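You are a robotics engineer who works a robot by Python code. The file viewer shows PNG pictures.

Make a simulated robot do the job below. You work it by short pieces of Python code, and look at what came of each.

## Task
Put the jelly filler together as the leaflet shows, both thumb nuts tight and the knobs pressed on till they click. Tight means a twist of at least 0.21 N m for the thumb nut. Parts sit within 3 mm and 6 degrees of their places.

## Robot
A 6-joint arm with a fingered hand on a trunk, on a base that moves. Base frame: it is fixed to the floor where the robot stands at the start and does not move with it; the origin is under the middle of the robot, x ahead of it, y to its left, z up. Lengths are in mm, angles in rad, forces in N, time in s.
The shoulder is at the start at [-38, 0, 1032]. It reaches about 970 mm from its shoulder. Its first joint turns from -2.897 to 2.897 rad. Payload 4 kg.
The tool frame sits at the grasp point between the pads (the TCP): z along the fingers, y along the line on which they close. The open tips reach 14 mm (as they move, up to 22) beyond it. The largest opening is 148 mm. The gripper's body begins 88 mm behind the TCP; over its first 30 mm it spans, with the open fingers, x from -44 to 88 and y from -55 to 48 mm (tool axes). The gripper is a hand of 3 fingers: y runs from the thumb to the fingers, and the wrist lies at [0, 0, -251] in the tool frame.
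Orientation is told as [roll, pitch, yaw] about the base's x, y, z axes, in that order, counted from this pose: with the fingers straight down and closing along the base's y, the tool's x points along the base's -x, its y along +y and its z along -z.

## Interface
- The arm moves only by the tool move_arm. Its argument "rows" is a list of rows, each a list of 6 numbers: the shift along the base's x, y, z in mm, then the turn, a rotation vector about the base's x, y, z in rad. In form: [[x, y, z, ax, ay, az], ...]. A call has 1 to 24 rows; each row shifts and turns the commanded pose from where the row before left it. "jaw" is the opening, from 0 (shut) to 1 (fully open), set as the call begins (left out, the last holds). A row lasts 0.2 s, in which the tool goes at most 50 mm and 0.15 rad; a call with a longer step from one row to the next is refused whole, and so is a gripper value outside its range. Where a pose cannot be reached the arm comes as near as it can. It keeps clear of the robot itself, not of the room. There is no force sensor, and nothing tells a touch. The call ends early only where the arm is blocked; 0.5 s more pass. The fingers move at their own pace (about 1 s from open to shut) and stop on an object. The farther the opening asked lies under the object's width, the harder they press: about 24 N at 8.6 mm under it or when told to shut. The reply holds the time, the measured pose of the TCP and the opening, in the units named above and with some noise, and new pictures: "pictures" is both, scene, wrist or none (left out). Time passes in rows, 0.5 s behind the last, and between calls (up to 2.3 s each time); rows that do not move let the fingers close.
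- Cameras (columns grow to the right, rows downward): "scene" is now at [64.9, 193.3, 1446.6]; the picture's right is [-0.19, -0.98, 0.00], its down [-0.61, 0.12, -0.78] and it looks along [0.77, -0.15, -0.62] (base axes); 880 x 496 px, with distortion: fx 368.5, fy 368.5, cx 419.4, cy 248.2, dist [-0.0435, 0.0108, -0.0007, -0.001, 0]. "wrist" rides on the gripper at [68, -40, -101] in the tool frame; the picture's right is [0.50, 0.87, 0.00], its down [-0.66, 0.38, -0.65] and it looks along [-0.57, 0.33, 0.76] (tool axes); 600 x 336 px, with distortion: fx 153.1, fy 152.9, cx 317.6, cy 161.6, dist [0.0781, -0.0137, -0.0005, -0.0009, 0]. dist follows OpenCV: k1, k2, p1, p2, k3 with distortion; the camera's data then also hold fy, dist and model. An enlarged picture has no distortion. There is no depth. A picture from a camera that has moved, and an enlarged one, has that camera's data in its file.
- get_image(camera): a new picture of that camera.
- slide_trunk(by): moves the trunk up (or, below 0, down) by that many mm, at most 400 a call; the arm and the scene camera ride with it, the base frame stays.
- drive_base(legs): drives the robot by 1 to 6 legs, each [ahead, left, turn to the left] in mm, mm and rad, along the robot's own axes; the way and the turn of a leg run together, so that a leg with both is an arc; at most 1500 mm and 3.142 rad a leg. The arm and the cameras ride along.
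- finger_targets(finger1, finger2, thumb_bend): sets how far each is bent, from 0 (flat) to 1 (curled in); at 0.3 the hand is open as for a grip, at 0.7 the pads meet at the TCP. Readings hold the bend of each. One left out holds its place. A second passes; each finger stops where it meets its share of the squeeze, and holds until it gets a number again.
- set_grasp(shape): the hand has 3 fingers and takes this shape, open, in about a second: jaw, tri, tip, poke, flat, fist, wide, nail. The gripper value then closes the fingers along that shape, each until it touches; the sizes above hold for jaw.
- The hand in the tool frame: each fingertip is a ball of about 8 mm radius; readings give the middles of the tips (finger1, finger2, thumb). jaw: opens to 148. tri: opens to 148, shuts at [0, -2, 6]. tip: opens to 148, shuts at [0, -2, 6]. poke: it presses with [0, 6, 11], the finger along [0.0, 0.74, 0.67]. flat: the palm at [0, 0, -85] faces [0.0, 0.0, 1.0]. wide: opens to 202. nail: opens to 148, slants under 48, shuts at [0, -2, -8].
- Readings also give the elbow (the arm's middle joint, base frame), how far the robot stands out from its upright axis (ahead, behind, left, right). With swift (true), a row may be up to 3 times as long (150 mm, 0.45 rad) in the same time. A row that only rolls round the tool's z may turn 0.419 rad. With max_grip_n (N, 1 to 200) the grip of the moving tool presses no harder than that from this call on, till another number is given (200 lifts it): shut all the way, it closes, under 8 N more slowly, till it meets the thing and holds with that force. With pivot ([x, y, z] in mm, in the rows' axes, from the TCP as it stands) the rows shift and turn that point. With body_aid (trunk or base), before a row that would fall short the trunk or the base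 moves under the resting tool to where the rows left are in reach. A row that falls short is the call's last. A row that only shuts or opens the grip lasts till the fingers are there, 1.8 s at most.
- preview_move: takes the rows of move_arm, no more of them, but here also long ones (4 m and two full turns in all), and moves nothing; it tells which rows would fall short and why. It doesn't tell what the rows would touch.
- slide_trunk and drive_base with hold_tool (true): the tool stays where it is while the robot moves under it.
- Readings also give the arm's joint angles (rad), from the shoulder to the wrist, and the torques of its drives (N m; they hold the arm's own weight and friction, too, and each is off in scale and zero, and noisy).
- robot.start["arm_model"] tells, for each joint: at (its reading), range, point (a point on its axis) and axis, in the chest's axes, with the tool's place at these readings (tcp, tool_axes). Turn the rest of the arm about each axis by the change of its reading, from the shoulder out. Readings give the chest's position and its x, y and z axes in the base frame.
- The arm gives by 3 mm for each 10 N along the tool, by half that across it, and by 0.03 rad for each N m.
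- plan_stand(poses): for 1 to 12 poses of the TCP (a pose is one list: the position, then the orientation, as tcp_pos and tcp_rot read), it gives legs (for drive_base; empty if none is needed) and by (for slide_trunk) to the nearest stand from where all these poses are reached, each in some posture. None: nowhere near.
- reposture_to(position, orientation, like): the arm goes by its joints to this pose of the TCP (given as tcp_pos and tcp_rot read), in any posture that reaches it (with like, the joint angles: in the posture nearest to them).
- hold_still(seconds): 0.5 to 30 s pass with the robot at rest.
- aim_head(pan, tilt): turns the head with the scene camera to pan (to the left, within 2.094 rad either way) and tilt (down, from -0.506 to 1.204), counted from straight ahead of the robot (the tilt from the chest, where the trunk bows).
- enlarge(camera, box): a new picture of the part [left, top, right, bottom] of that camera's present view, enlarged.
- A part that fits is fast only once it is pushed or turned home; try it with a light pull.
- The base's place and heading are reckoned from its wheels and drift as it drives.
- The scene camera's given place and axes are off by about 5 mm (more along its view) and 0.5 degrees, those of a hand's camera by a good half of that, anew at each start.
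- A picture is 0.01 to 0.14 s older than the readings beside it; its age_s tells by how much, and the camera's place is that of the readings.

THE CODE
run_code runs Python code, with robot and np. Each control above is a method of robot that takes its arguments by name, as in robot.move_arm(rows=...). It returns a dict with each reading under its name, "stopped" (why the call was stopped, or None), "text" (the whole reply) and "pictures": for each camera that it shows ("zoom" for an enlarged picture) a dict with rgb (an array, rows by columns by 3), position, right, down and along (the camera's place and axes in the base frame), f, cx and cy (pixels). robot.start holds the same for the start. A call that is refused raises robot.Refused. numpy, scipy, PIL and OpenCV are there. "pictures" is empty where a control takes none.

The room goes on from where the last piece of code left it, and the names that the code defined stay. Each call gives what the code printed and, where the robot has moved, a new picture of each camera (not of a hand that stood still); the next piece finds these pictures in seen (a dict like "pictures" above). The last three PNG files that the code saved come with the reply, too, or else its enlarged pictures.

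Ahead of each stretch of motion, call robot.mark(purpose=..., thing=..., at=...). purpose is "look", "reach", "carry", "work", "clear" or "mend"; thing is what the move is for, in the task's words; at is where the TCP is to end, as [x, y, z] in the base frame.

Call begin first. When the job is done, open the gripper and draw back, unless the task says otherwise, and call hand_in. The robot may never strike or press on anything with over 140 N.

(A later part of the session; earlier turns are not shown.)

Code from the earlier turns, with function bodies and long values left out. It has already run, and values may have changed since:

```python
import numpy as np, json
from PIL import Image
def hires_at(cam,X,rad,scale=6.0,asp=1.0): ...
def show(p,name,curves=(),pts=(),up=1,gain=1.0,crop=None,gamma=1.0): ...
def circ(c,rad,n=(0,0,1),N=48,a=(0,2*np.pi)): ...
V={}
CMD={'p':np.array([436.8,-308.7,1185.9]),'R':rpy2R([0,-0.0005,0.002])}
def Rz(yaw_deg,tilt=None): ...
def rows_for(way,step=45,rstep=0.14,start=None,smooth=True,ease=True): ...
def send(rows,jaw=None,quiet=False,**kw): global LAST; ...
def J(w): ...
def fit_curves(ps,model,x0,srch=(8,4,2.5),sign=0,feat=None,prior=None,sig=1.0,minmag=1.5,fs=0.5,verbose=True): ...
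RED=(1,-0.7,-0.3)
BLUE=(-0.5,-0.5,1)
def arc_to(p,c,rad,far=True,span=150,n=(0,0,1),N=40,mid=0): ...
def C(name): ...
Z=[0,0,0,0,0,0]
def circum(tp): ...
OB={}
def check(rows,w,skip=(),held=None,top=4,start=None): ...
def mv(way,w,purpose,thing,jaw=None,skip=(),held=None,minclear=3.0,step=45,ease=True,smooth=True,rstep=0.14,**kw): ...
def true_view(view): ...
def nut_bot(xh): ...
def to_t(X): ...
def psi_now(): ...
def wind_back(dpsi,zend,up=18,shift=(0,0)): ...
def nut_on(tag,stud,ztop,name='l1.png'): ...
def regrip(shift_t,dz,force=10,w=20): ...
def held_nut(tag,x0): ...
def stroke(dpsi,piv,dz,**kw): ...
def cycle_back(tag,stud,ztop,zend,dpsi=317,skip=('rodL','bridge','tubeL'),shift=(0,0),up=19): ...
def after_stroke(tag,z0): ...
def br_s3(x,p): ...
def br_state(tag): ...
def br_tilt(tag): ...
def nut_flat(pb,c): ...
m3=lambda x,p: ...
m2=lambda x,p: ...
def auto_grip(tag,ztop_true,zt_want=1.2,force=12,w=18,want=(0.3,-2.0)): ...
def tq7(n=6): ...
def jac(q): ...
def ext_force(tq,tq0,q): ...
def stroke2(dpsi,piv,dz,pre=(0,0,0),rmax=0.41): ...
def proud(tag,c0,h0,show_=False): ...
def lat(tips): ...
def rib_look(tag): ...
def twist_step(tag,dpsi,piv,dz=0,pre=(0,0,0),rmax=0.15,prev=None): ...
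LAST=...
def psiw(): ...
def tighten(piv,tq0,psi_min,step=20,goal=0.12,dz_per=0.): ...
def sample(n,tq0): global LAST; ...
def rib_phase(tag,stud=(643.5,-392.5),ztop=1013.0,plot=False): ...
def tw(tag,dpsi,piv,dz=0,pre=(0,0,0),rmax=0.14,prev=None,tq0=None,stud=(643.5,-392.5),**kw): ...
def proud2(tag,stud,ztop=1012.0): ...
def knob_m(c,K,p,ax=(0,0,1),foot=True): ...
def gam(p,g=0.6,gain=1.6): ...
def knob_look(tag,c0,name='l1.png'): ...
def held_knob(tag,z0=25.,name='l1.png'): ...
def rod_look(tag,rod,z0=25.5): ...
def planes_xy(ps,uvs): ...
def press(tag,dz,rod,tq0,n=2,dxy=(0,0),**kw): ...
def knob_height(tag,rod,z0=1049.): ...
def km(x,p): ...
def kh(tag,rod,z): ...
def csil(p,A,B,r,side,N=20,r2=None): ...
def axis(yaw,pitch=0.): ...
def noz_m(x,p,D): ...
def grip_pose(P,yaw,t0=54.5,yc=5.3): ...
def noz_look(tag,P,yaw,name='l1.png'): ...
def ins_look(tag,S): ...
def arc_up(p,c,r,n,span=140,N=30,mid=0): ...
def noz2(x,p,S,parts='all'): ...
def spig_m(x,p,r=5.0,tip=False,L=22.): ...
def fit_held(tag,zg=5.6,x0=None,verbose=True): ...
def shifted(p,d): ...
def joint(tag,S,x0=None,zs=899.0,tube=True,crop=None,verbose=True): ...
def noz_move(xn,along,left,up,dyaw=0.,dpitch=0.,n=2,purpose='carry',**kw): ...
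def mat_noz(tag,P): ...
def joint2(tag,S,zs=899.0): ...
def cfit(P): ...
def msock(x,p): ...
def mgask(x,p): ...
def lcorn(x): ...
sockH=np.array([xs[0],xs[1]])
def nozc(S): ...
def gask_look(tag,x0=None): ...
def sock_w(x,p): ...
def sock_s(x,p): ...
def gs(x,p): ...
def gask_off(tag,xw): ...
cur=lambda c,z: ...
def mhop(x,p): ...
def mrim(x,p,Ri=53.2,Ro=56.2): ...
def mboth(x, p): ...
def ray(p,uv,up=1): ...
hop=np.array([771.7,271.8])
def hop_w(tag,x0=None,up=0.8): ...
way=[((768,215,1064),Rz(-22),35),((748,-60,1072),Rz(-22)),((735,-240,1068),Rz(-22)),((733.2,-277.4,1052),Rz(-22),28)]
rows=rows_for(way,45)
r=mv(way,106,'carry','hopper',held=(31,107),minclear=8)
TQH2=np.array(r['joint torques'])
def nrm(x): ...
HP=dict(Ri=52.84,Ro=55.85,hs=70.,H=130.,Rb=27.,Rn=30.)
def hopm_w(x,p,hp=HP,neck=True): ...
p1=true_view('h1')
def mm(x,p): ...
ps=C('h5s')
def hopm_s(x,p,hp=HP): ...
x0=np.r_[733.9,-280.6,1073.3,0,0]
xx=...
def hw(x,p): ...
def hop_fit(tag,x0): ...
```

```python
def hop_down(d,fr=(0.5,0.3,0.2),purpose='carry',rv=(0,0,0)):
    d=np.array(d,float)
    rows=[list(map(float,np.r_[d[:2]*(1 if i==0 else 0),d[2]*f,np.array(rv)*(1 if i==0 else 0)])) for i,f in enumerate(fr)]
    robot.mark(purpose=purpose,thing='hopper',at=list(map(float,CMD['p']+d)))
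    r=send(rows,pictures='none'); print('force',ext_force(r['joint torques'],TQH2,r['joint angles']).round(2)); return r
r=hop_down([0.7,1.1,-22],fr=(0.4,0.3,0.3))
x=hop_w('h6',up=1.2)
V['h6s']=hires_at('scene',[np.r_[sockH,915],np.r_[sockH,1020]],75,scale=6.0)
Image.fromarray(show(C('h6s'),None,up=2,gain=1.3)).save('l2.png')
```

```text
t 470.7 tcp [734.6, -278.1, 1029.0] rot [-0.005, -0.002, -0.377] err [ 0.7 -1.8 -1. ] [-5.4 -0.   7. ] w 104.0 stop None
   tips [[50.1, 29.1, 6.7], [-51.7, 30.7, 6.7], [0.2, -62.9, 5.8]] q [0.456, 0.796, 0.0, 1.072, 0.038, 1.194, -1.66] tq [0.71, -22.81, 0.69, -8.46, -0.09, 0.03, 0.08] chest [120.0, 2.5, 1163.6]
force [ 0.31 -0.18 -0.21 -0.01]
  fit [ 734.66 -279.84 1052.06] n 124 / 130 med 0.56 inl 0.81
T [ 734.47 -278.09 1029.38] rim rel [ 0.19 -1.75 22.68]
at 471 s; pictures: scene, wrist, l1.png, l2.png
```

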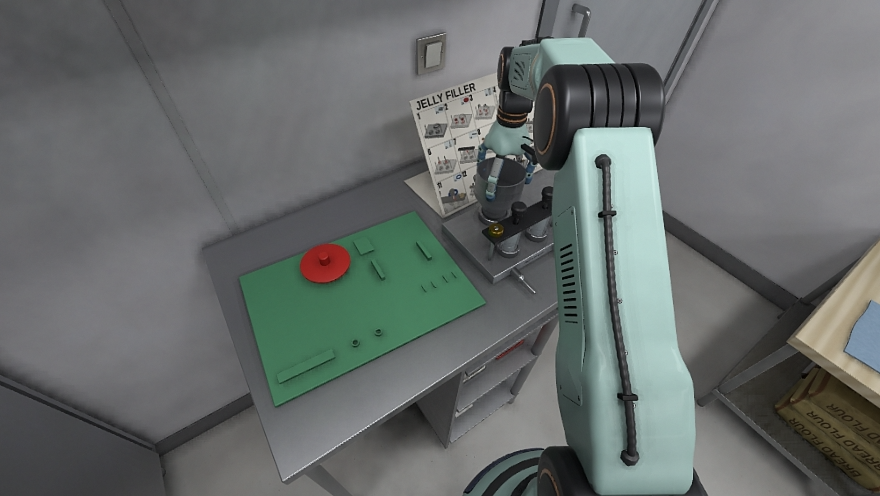

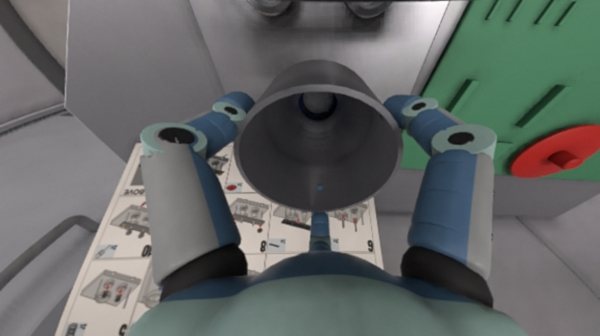

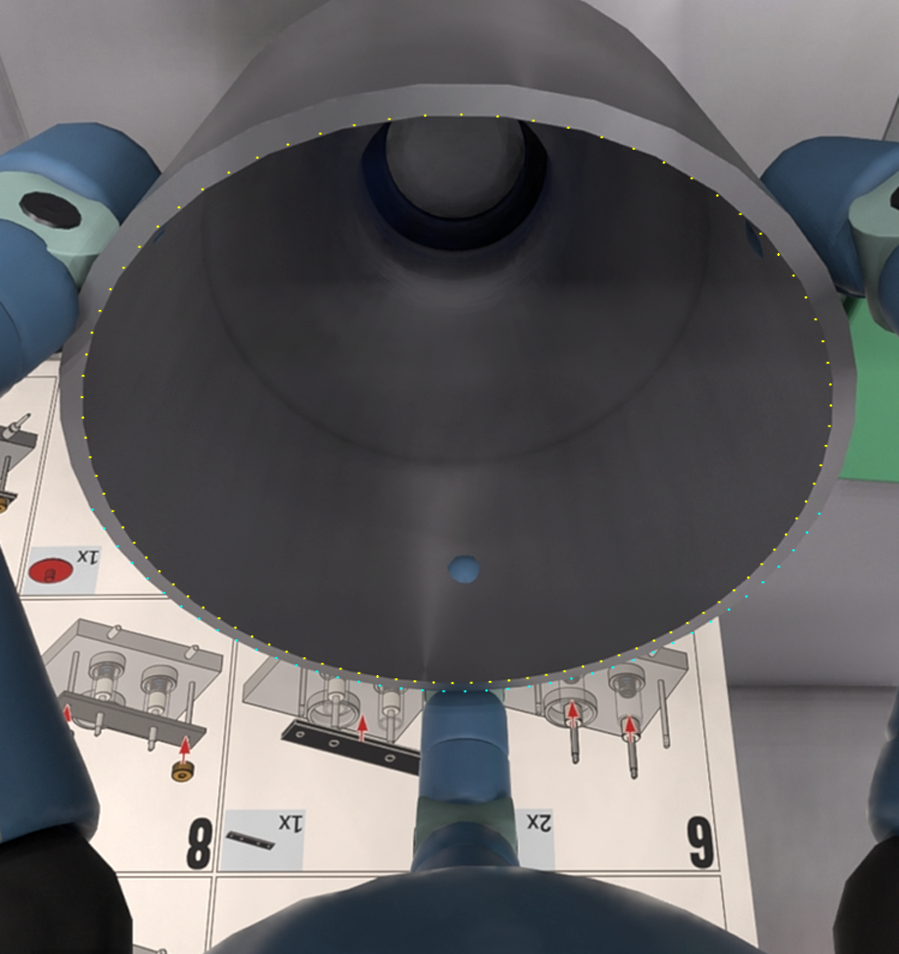

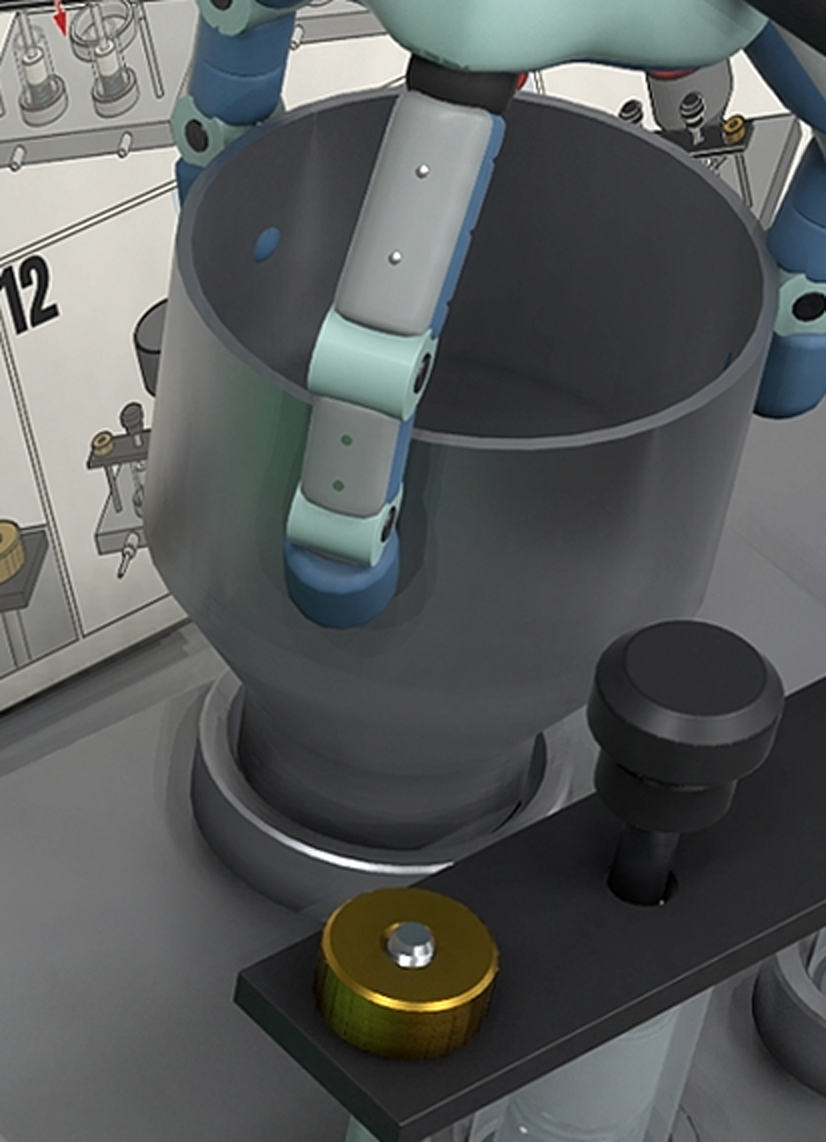

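```python
r=hop_down([0,0,-12],fr=(0.4,0.35,0.25),purpose='work')
x=hop_w('h7',up=1.2)
V['h7s']=hires_at('scene',[np.r_[sockH,915],np.r_[sockH,1020]],75,scale=6.0)
xw,xs_=hop_fit('h7',np.r_[x,0,0])
```

```text
t 471.6 tcp [734.3, -277.9, 1023.3] rot [-0.003, -0.006, -0.379] err [ 0.4 -1.6  5.3] [-5.  -4.5  5. ] w 103.1 stop None
   tips [[50.1, 29.1, 6.7], [-52.2, 29.8, 6.4], [0.2, -62.9, 5.8]] q [0.456, 0.803, 0.0, 1.08, 0.038, 1.178, -1.66] tq [-0.75, -15.78, 0.47, -3.98, 0.3, -0.12, 0.08] chest [120.8, 3.0, 1162.8]
force [-0.91 -1.44 12.19 -0.01]
  fit [ 734.68 -280.66 1046.64] n 126 / 130 med 0.31 inl 0.94
T [ 734.65 -278.55 1023.14] rim rel [ 0.04 -2.11 23.51]
  fit [ 734.68 -280.51 1046.67    0.      0.  ] n 128 / 130 med 0.19 inl 1.0
 rim only [ 734.68 -280.51 1046.67] [0.03 0.25] neck [ 734.6 -281.1  916.7]
  fit [ 734.69 -280.51 1046.64   -0.      0.  ] n 160 / 170 med 0.15 inl 0.99
 wrist [ 734.69 -280.51 1046.64] [-0.02  0.24] neck [ 734.7 -281.1  916.6]
  fit [ 733.57 -279.05 1048.28    0.      0.01] n 169 / 200 med 0.09 inl 0.98
 scene [ 733.57 -279.05 1048.28] [0.25 0.33] neck [ 733.  -279.8  918.3]
  fit [ 733.7  -280.55  930.2 ] n 37 / 40 med 0.08 inl 0.97
  fit [ 735.05 -280.61] n 23 / 40 med 0.57 inl 0.65
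  view [-0.32 -0.45] lateral [-0.14  0.99] -0.4
  view [-0.7   0.75] lateral [0.65 0.76] 0.11
neck - socket [ 0.56 -0.33]
at 472 s; pictures: scene, wrist, l1.png, l2.png
```

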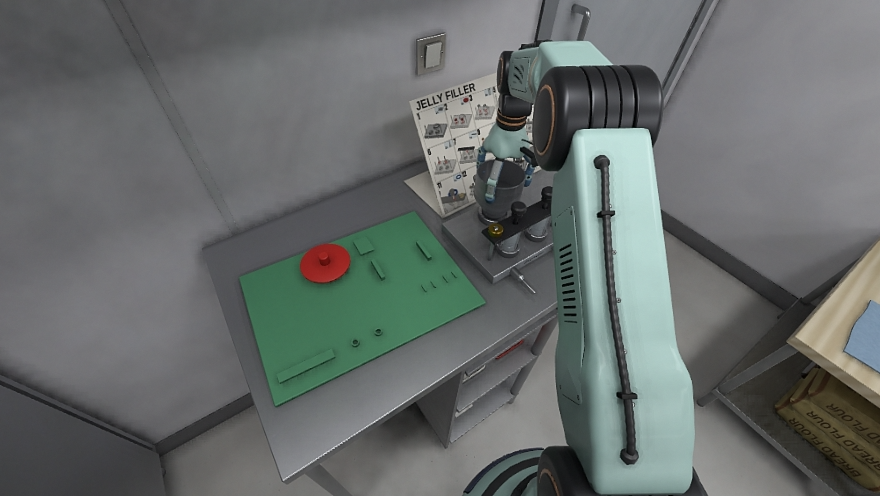

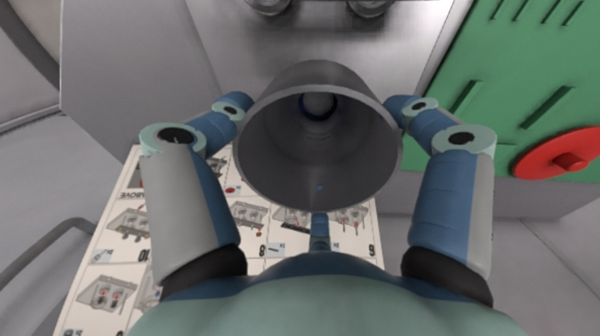

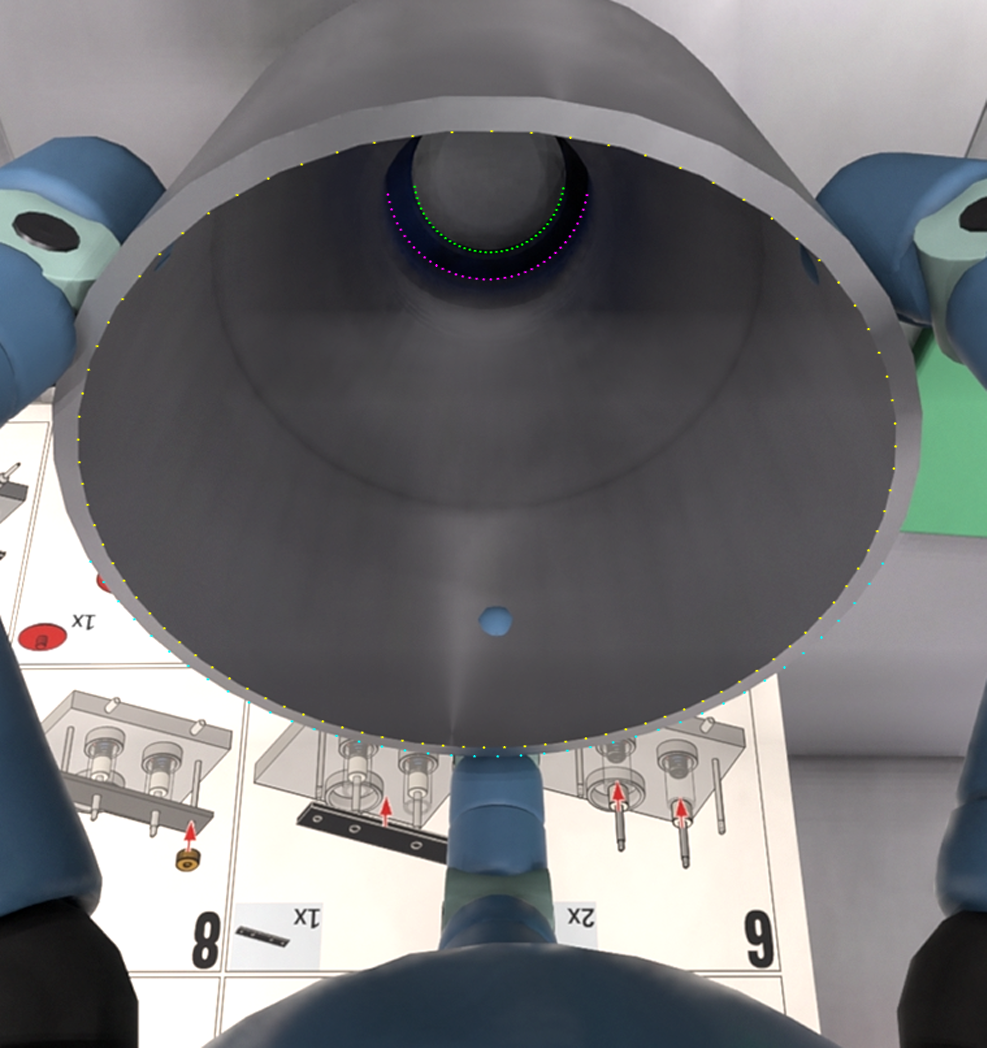

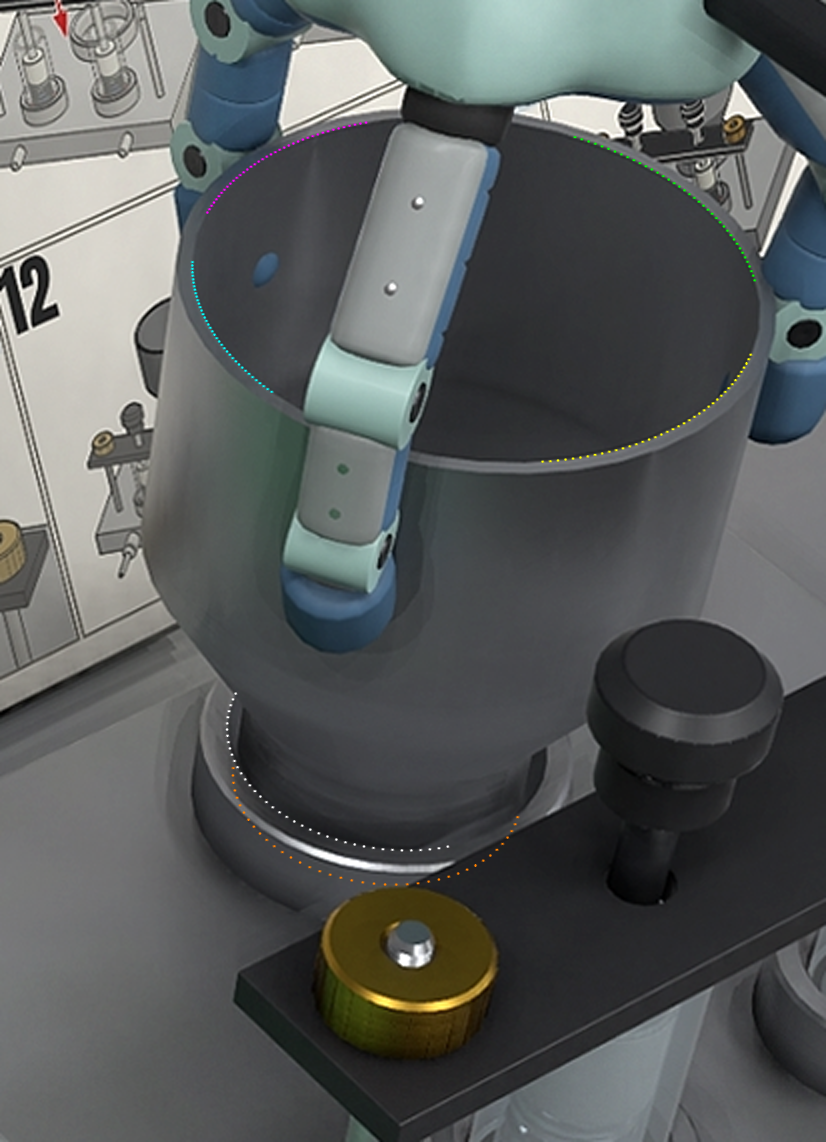

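```python
hopOn=np.array([734.4,-280.6])
V['lid3']=hires_at('scene',[np.array([778.5,146.7,900.])],68); pl=C('lid3')
def mlid(x,p):
    cx,cy,zd,R,zk,Rk,zb=x
    return [(arc_to(p,[cx,cy,zd],R,far=True,span=170),{'closed':False,'feat':RED}),
            (arc_to(p,[cx,cy,zd-3.5],R,far=False,span=170),{'closed':False,'feat':RED}),
            (arc_to(p,[cx,cy,zk],Rk,far=False,span=150,N=24),{'closed':False}),
            (arc_to(p,[cx,cy,zb],Rk,far=False,span=150,N=24),{'closed':False})]
for zd in (898,):
    xl=fit_curves(pl,mlid,[778.5,146.7,zd,56,922,11,902],srch=(4,3,2,1.5),prior=lambda x:(x[2]-zd)*30)
Image.fromarray(show(pl,None,[c[0] for c in mlid(xl,pl)],up=2.5,gain=1.2)).save('l1.png')
V['lid3w']=hires_at('wrist',[np.array([778.5,146.7,905.])],75); pw=true_view('lid3w')
Image.fromarray(show(pw,None,[c[0] for c in mlid(xl,pw)],up=1.5,gain=1.2)).save('l2.png')
```

```text
fit [781.16 146.96 898.    57.98 921.64  11.91 898.95] n 119 / 128 med 0.18 inl 0.98
at 472 s; pictures: l1.png, l2.png
```

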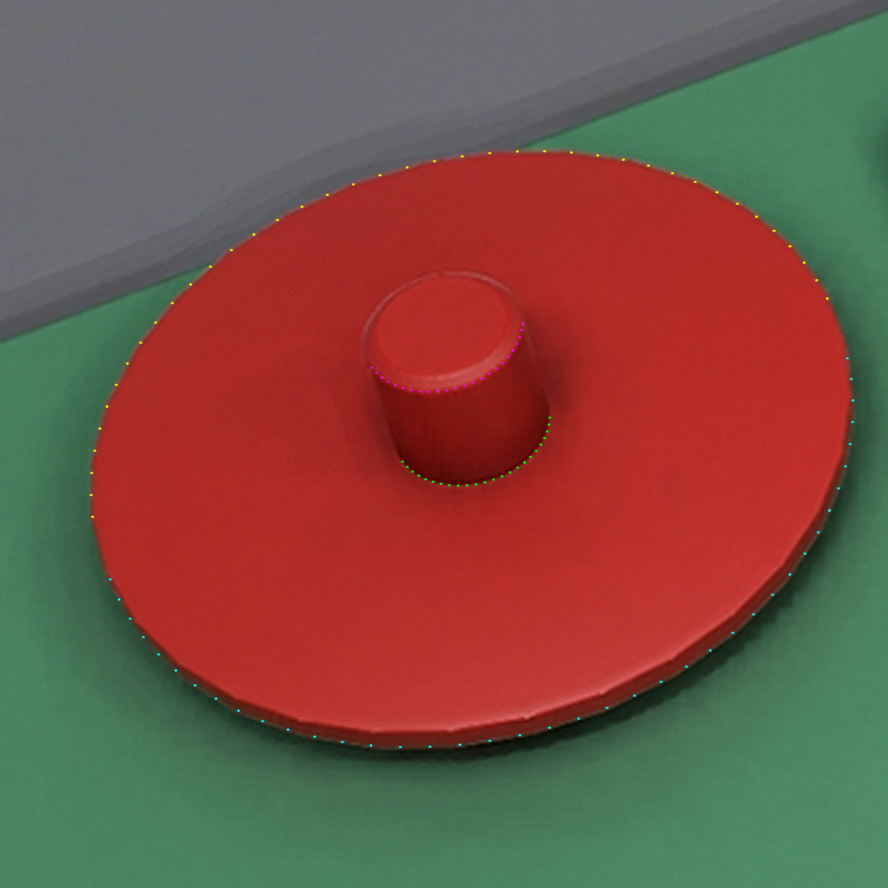

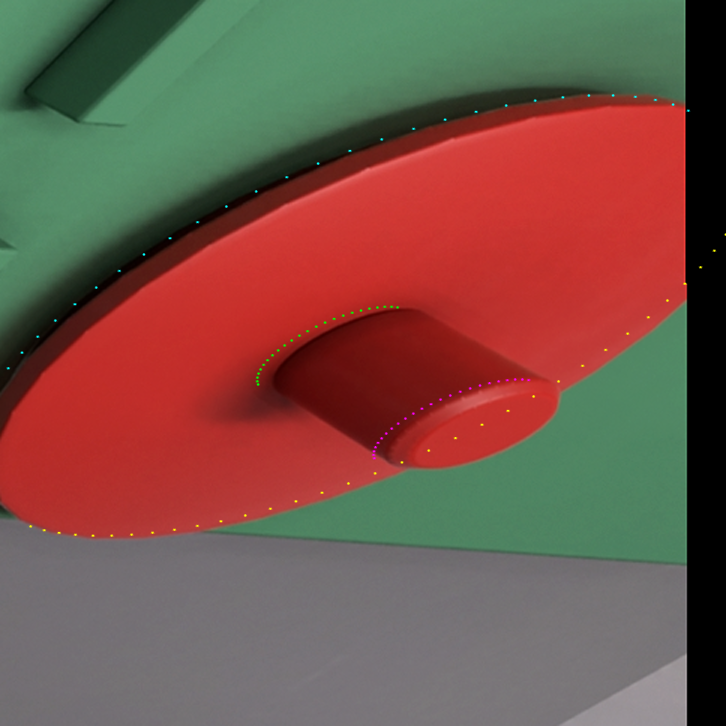

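```python
lid=np.array([780.3,146.9])
OB['lid']=[(lid,58,890,901),(lid,12,890,926)]
robot.mark(purpose='clear',thing='hopper',at=list(map(float,CMD['p']+[0,0,62])))
r=send([[0,0,4.5,0,0,0]],pictures='none',quiet=True); print(ext_force(r['joint torques'],TQH2,r['joint angles']).round(2))
r=send([Z,Z,[0,0,12,0,0,0],[0,0,24,0,0,0],[0,3,22,0,0,0]],jaw=J(130),pictures='none')
OB['hopperOn']=[(hopOn,31,916,945),(hopOn,45,945,962),(hopOn,56,962,1047)]
V['h8']=hires_at('wrist',[np.r_[hopOn,1047],np.r_[hopOn,1020]],75,scale=4.5)
V['h8s']=hires_at('scene',[np.r_[sockH,915],np.r_[sockH,1020]],75,scale=6.0)
xw,xs_=hop_fit('h8',np.r_[hopOn,1046.6,0,0])
```

```text
[ 0.44 -0.64  2.78 -0.01]
t 474.3 tcp [734.2, -276.2, 1081.0] rot [-0.003, -0.002, -0.379] err [ 0.3 -2.9  0.5] [-3.5 -0.7  5. ] w 130.2 stop None
   tips [[63.2, 37.3, 6.4], [-63.7, 35.7, 6.3], [0.1, -72.5, 6.8]] q [0.456, 0.752, 0.0, 1.004, 0.037, 1.306, -1.655] tq [0.82, -20.24, 0.39, -7.63, 0.0, 0.06, 0.03] chest [119.7, 3.1, 1163.1]
  fit [ 734.17 -280.26 1046.54   -0.     -0.  ] n 124 / 130 med 0.16 inl 0.98
 rim only [ 734.17 -280.26 1046.54] [-0.03 -0.08] neck [ 734.2 -280.1  916.5]
  fit [ 734.17 -280.26 1046.53   -0.     -0.  ] n 156 / 170 med 0.16 inl 0.99
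 wrist [ 734.17 -280.26 1046.53] [-0.05 -0.07] neck [ 734.3 -280.1  916.5]
  fit [ 733.21 -279.14 1048.42    0.      0.  ] n 166 / 200 med 0.09 inl 0.98
 scene [ 733.21 -279.14 1048.42] [0.19 0.1 ] neck [ 732.8 -279.4  918.4]
  fit [ 733.81 -280.45  930.2 ] n 37 / 40 med 0.11 inl 0.97
  fit [ 734.23 -280.19] n 28 / 40 med 0.24 inl 0.86
  view [0.05 0.08] lateral [-0.11  0.99] 0.08
  view [-1.01  1.09] lateral [0.65 0.76] 0.17
neck - socket [0.15 0.09]
at 474 s; pictures: scene, wrist, l1.png, l2.png
```

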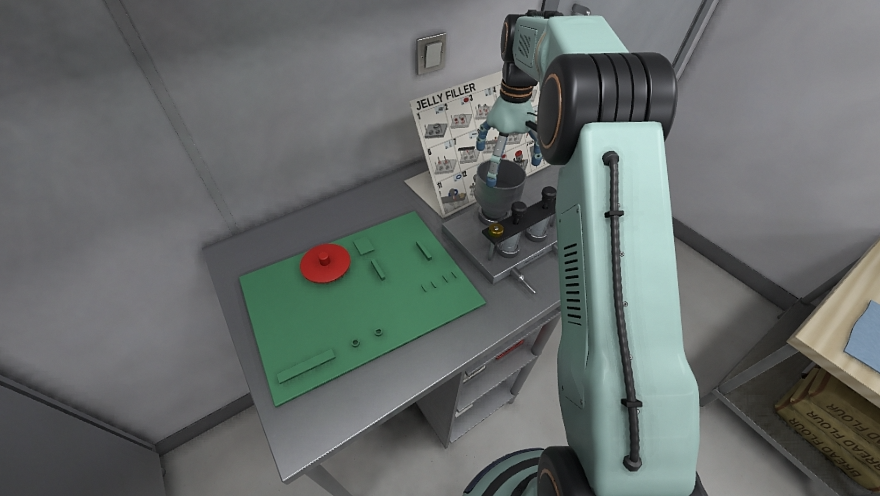

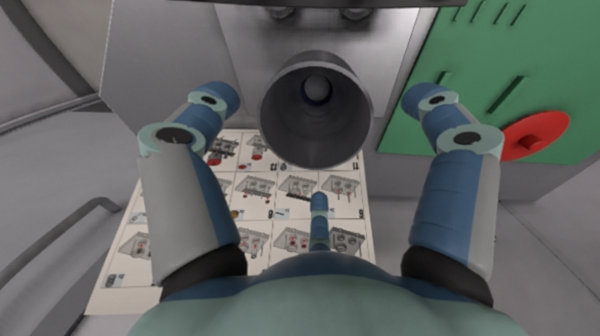

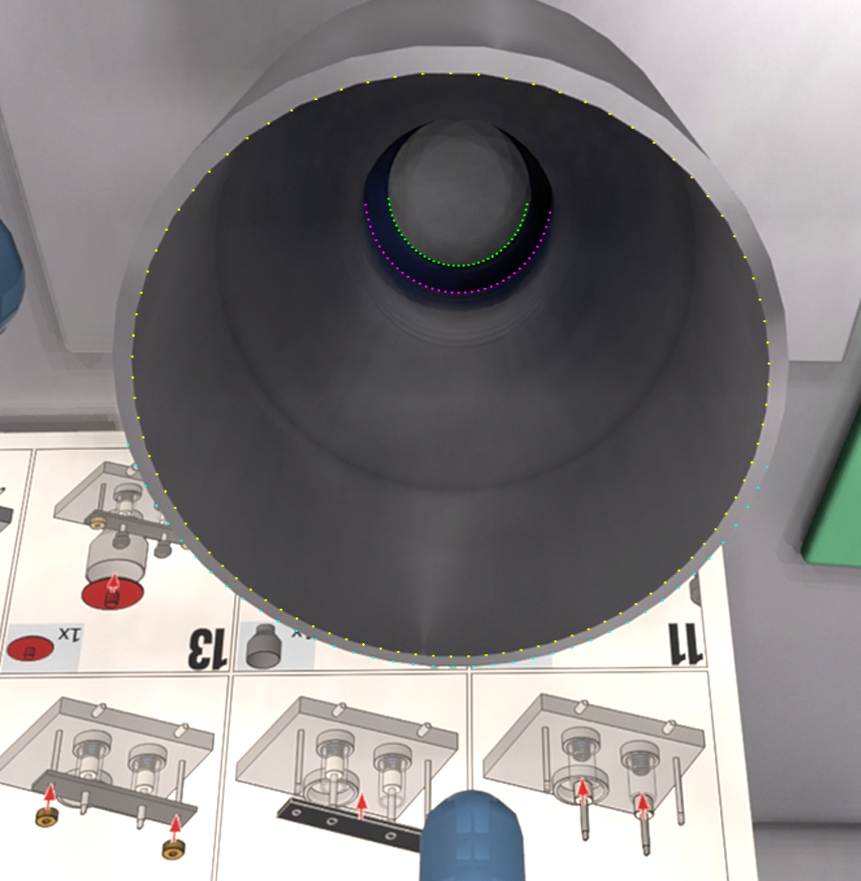

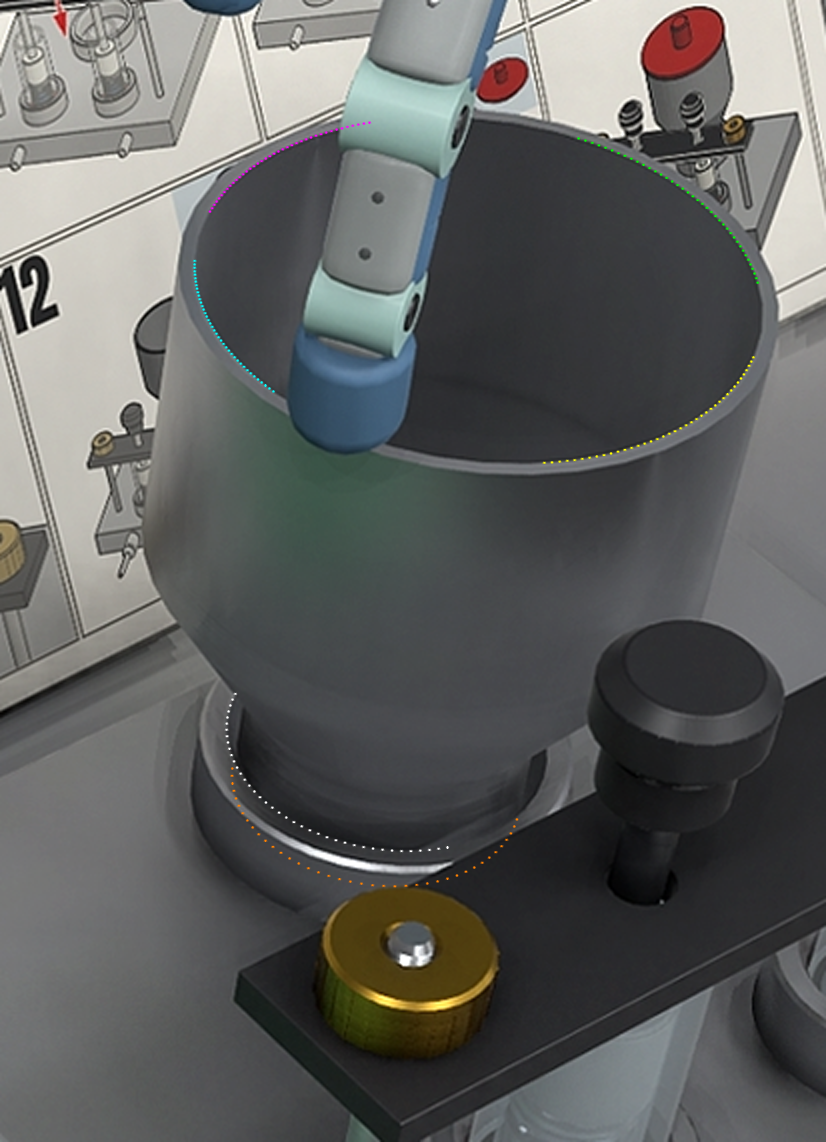

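```python
hopOn=np.array([734.2,-280.3])
way=[((742,-170,1088),Rz(-22)),((765,20,1030),Rz(-22)),((778,130,972),Rz(-22)),((*lid,950),Rz(-22),28)]
rows=rows_for(way,46); print(check(rows,lambda i:130 if i<2 else (90 if i<4 else 42)))
r=mv(way,42,'reach','lid',jaw=42,step=46,minclear=10)
def mlid2(x,p,R=58,Rk=11.9,hk=22.7,th=3.5):
    c=np.array(x[:3]); n=nrm(x)
    return [(arc_to(p,c-n*th,R,far=False,span=110,n=n),{'closed':False,'feat':RED}),
            (arc_to(p,c+n*0.9,Rk,far=False,span=130,N=24,n=n),{'closed':False}),
            (arc_to(p,c+n*(0.9+hk),Rk,far=False,span=130,N=24,n=n),{'closed':False})]
V['ld1']=hires_at('wrist',[np.r_[lid,905]],75,scale=5.0); pw=true_view('ld1')
V['ld1s']=hires_at('scene',[np.r_[lid,920]],75)
Image.fromarray(show(pw,None,[c[0] for c in mlid2(np.r_[lid,900.3,0,0],pw)]+[circ([*lid,900.3],58,N=90)],up=1.3,gain=1.2)).save('l1.png')
Image.fromarray(show(C('ld1s'),None,up=2,gain=1.2)).save('l2.png'); print(pw['T'])
```

```text
clear: [(17.2, 'lid', 'f1', 11), (20.1, 'hopperOn', 'th', 0), (47.2, 'mat', 'f1', 11), (49.9, 'knobOnR', 'th', 0)]
17.2
clear: [(17.2, 'lid', 'f1', 11), (19.7, 'hopperOn', 'f1', 0), (47.2, 'mat', 'f1', 11), (50.7, 'table', 'f1', 11)]
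t 477.2 tcp [780.2, 145.4, 951.0] rot [-0.003, -0.002, -0.377] err [-0.1 -1.5  1. ] [-3.5 -0.7  7. ] w 42.5 stop None
   tips [[25.5, 14.8, 6.3], [-24.2, 13.5, 5.8], [0.3, -28.7, 5.4]] q [-0.225, 0.88, 0.0, 1.136, -0.028, 1.044, -0.953] tq [-0.21, -22.0, 0.54, -6.59, 0.02, -0.02, 0.03] chest [119.6, 3.1, 1163.1]
[780.41 144.65 950.6 ]
at 477 s; pictures: scene, wrist, l1.png, l2.png
```

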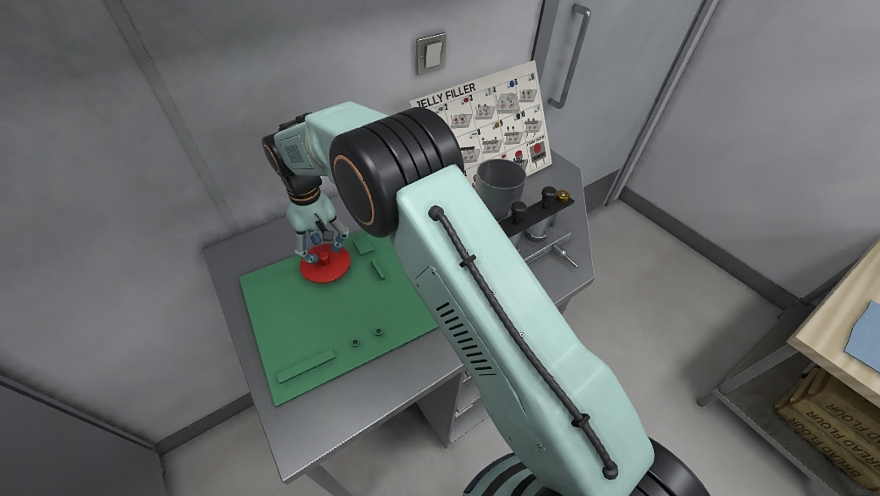

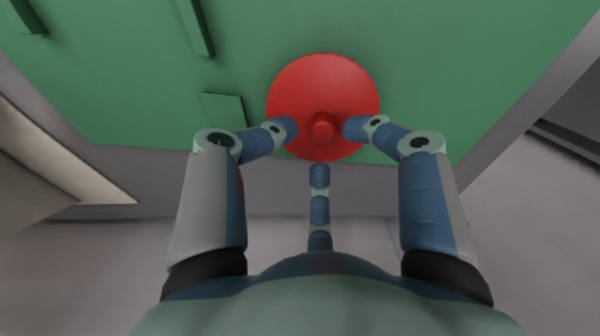

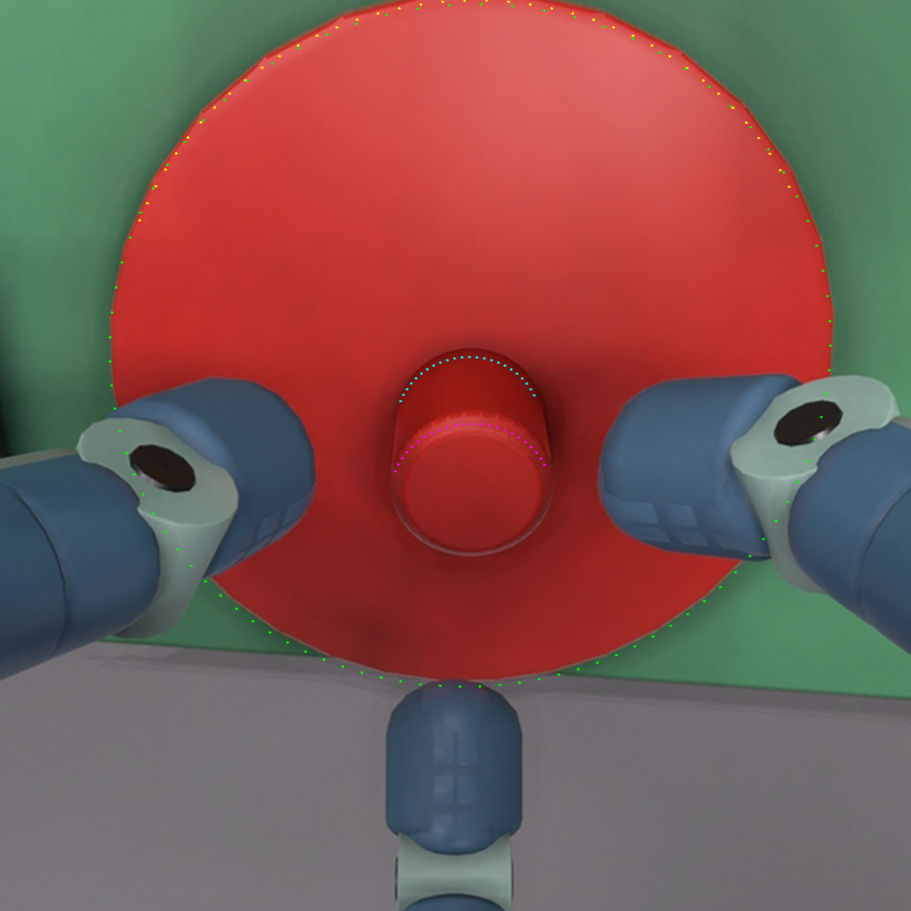

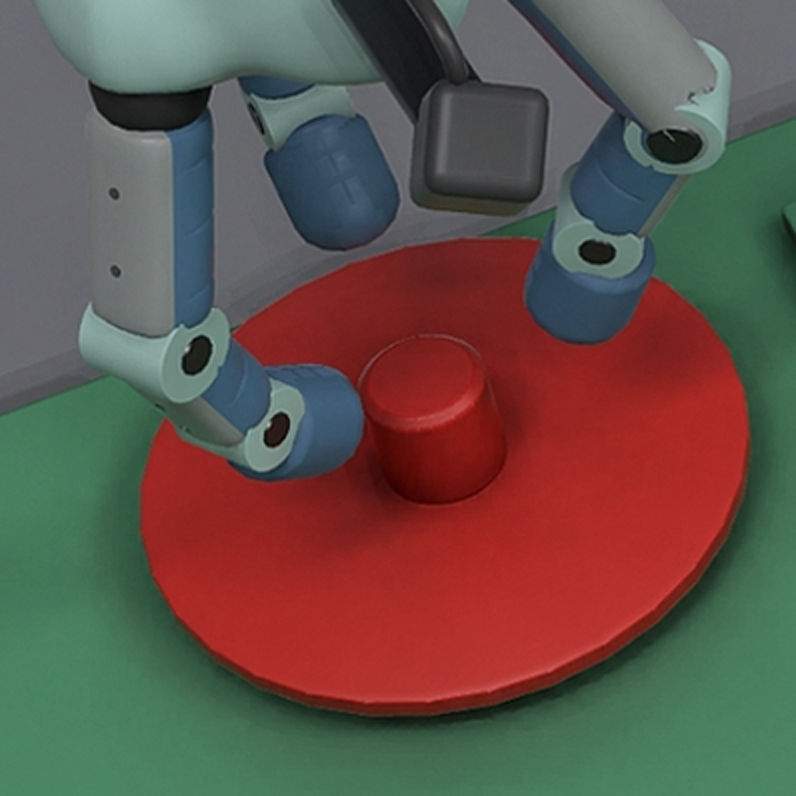

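```python
V['ld1']=hires_at('wrist',[np.r_[lid,905],np.r_[lid,885]],80,scale=5.0); pw=true_view('ld1')
def mlid3(x,p,R=58,Rk=11.9,hk=22.7,th=3.5):
    c=np.array(x[:3]); n=nrm(x)
    return [(arc_to(p,c-n*th,R,far=False,span=130,n=n),{'closed':False,'feat':RED}),
            (arc_to(p,c,R,far=True,span=40,N=16,n=n,mid=32),{'closed':False,'feat':RED}),
            (arc_to(p,c,R,far=True,span=40,N=16,n=n,mid=-32),{'closed':False,'feat':RED}),
            (arc_to(p,c+n*0.9,Rk,far=False,span=130,N=24,n=n),{'closed':False})]
xl=fit_curves(pw,mlid3,np.r_[779,146.6,900.3,0,0],srch=(8,5,3,2),prior=lambda x:x[3:]*1e4)
print('T',pw['T'],'rel',xl[:3]-pw['T'])
Image.fromarray(show(pw,None,[c[0] for c in mlid3(xl,pw)]+[circ(xl[:3]+[0,0,23.6],11.9)],up=1.2,gain=1.2)).save('l1.png')
```

```text
fit [779.16 147.   899.61  -0.    -0.  ] n 85 / 96 med 0.33 inl 0.87
T [780.41 144.65 950.6 ] rel [ -1.25   2.36 -50.99]
at 477 s; pictures: l1.png
```

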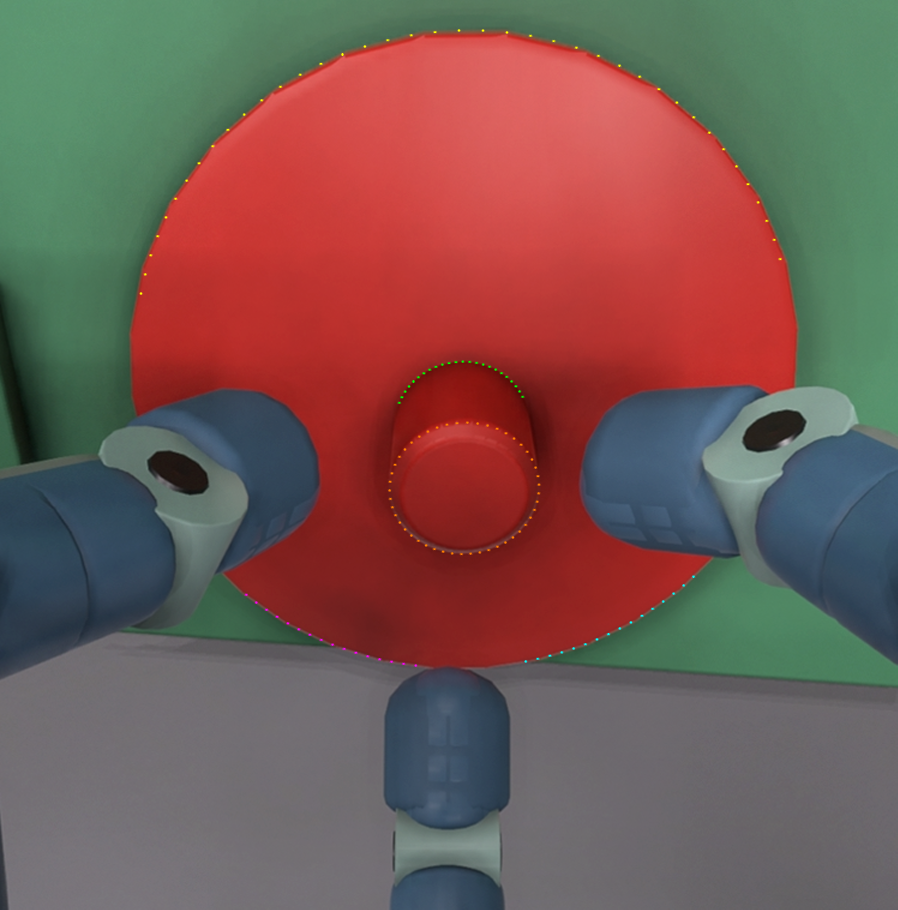

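```python
lid=xl[:2].copy(); OB['lid']=[(lid,58,890,900.5),(lid,12,890,925)]
d=np.array([-0.7,1.9,-32.0])
rows=[list(map(float,np.r_[d[:2]*fx,d[2]*fz,0,0,0])) for fx,fz in ((0.8,0.4),(0.2,0.38),(0,0.22))]
check(rows,42)
robot.mark(purpose='reach',thing='lid',at=list(map(float,CMD['p']+d)))
r=send(rows,pictures='none'); TQL=np.array(r['joint torques'])
def lid_w(tag,x0=None,free=False):
    T=np.array(LAST['tcp_pos'])
    V[tag]=hires_at('wrist',[T-[0,0,18],T-[0,0,45]],82,scale=4.0); pw=true_view(tag)
    x=fit_curves(pw,mlid3,np.r_[pw['T']-[0,0,18],0,0] if x0 is None else x0,srch=(10,6,3,2),prior=lambda x:x[3:]*(10 if free else 1e4))
    print('T',pw['T'],'rel',x[:3]-pw['T'],'tilt',np.degrees(x[3:]).round(2))
    Image.fromarray(show(pw,None,[c[0] for c in mlid3(x,pw)]+[circ(x[:3]+nrm(x)*23.6,11.9,n=nrm(x))],up=1.2,gain=1.2)).save('l1.png')
    V[tag+'s']=hires_at('scene',[T-[0,0,18]],80)
    Image.fromarray(show(C(tag+'s'),None,up=2,gain=1.2)).save('l2.png')
    return x
xl=lid_w('ld2',xl)
```

```text
clear: [(3.2, 'lid', 'f1', 2), (15.2, 'mat', 'f1', 2), (18.7, 'table', 'f1', 2), (49.5, 'gblock', 'th', 2)]
t 478.3 tcp [781.0, 146.2, 917.6] rot [-0.003, -0.002, -0.379] err [ 1.4 -2.6 -0.4] [-3.5 -0.7  5. ] w 42.5 stop None
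   tips [[25.5, 14.8, 6.3], [-24.2, 13.5, 5.8], [0.3, -28.7, 5.4]] q [-0.227, 0.925, 0.0, 1.145, -0.028, 0.988, -0.951] tq [-0.66, -22.2, 0.56, -6.55, -0.07, -0.05, 0.08] chest [119.7, 3.1, 1163.1]
  fit [779.76 146.88 900.38  -0.    -0.  ] n 78 / 96 med 0.23 inl 0.87
T [780.55 146.54 918.05] rel [ -0.78   0.35 -17.67] tilt [-0. -0.]
at 478 s; pictures: scene, wrist, l1.png, l2.png
```

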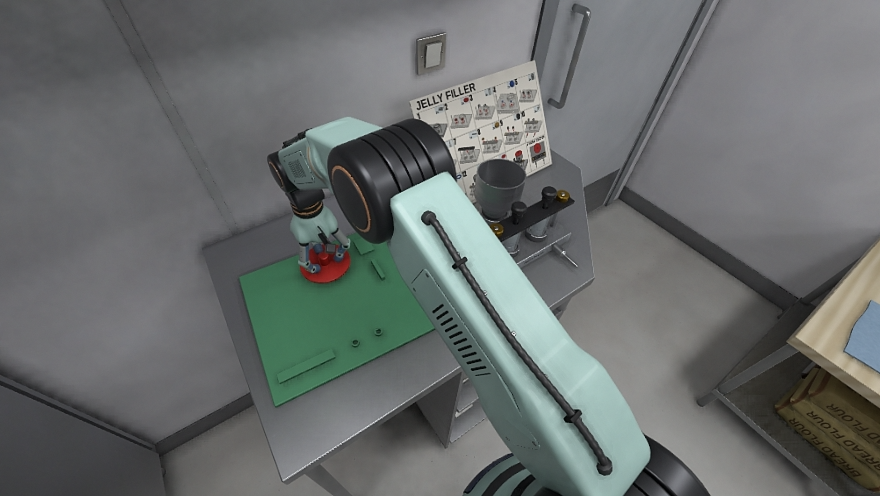

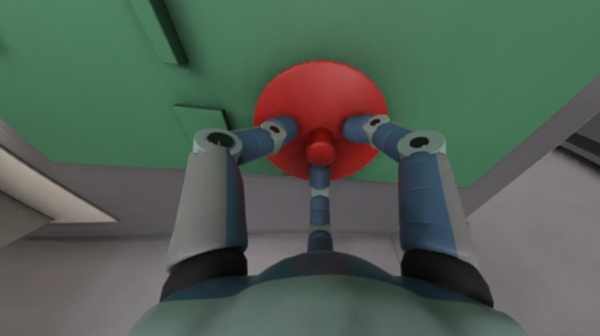

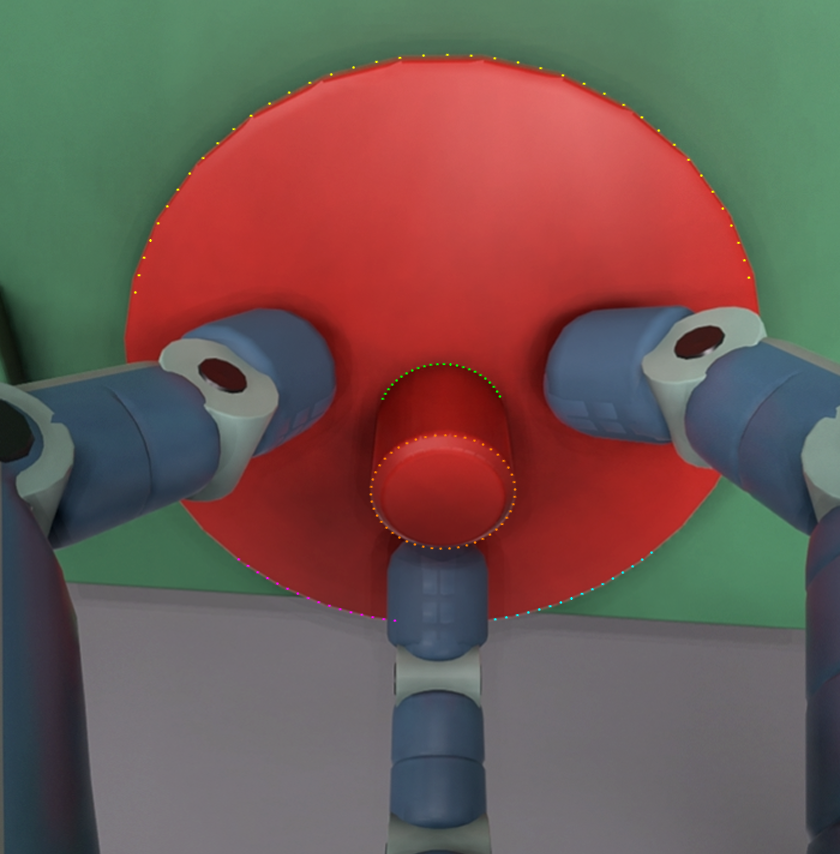

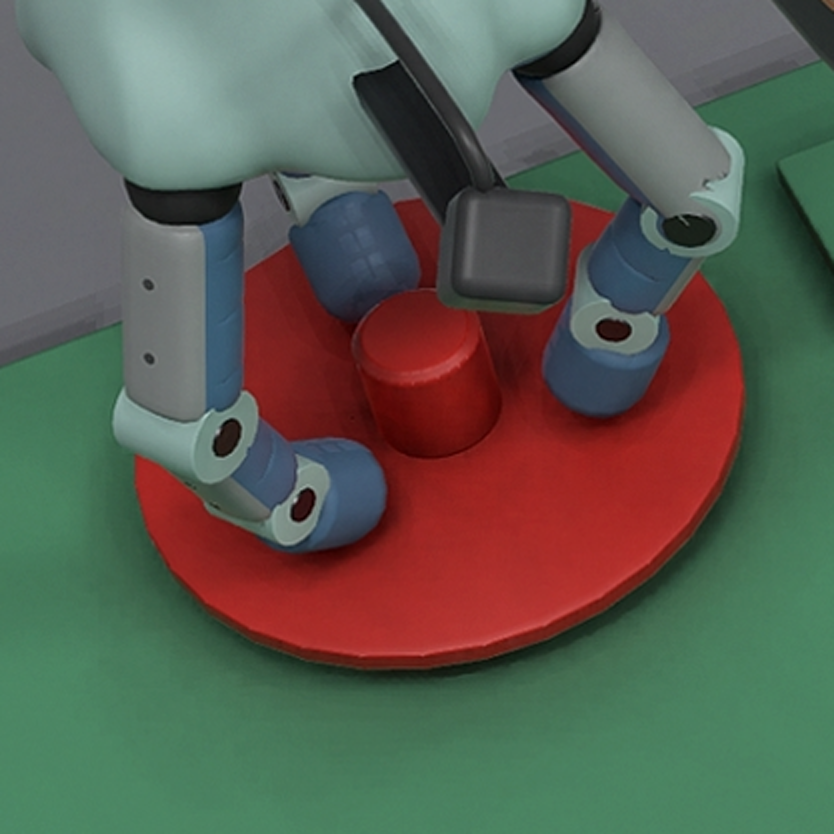

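```python
robot.mark(purpose='reach',thing='lid',at=list(map(float,CMD['p'])))
r=send([Z],jaw=0,max_grip_n=10,pictures='none')
c,R_=circum(np.array(LAST['fingertips'])); print(c,R_, ext_force(r['joint torques'],TQL,r['joint angles']).round(2))
if 14<R_<19.5 and np.linalg.norm(c)<4:
    OB.pop('lid',None)
    robot.mark(purpose='carry',thing='lid',at=[float(hopOn[0]),float(hopOn[1]),1068.])
    r=send([[0,0,7,0,0,0],[-0.5,-2,14,0,0,0],[-1.5,-7,20,0,0,0]],pictures='none')
    print(circum(np.array(LAST['fingertips'])), ext_force(r['joint torques'],TQL,r['joint angles']).round(2))
xl=lid_w('ld3',free=True)
```

```text
t 480.0 tcp [781.4, 146.9, 917.1] rot [-0.003, -0.002, -0.377] err [ 1.8 -1.9 -0.9] [-3.5 -0.7  7. ] w 21.0 stop None
   tips [[14.9, 8.9, 6.0], [-14.3, 8.0, 6.3], [0.5, -18.2, 5.0]] q [-0.227, 0.925, 0.0, 1.147, -0.028, 0.986, -0.951] tq [-0.81, -22.51, 0.59, -7.1, -0.03, 0.0, 0.08] chest [119.7, 3.1, 1163.1]
[ 0.59 -0.87] 17.329674014464697 [ 0.17 -0.16 -1.14  0.  ]
t 481.1 tcp [778.2, 138.6, 959.7] rot [-0.002, -0.002, -0.379] err [ 0.6 -1.2  0.7] [-2.6 -1.1  5. ] w 21.0 stop None
   tips [[14.9, 8.9, 6.0], [-14.3, 8.0, 6.3], [0.5, -18.2, 5.0]] q [-0.216, 0.857, 0.0, 1.155, -0.024, 1.044, -0.963] tq [-0.46, -22.3, 0.58, -7.06, -0.14, 0.03, 0.04] chest [119.8, 3.1, 1163.1]
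(array([ 0.59, -0.87]), np.float64(17.329674014464697)) [ 0.18  0.3  -0.96 -0.04]
  fit [777.5  138.76 942.25   0.     0.01] n 80 / 96 med 0.23 inl 0.94
T [778.56 138.85 959.12] rel [ -1.06  -0.09 -16.87] tilt [0.11 0.43]
at 481 s; pictures: scene, wrist, l1.png, l2.png
```

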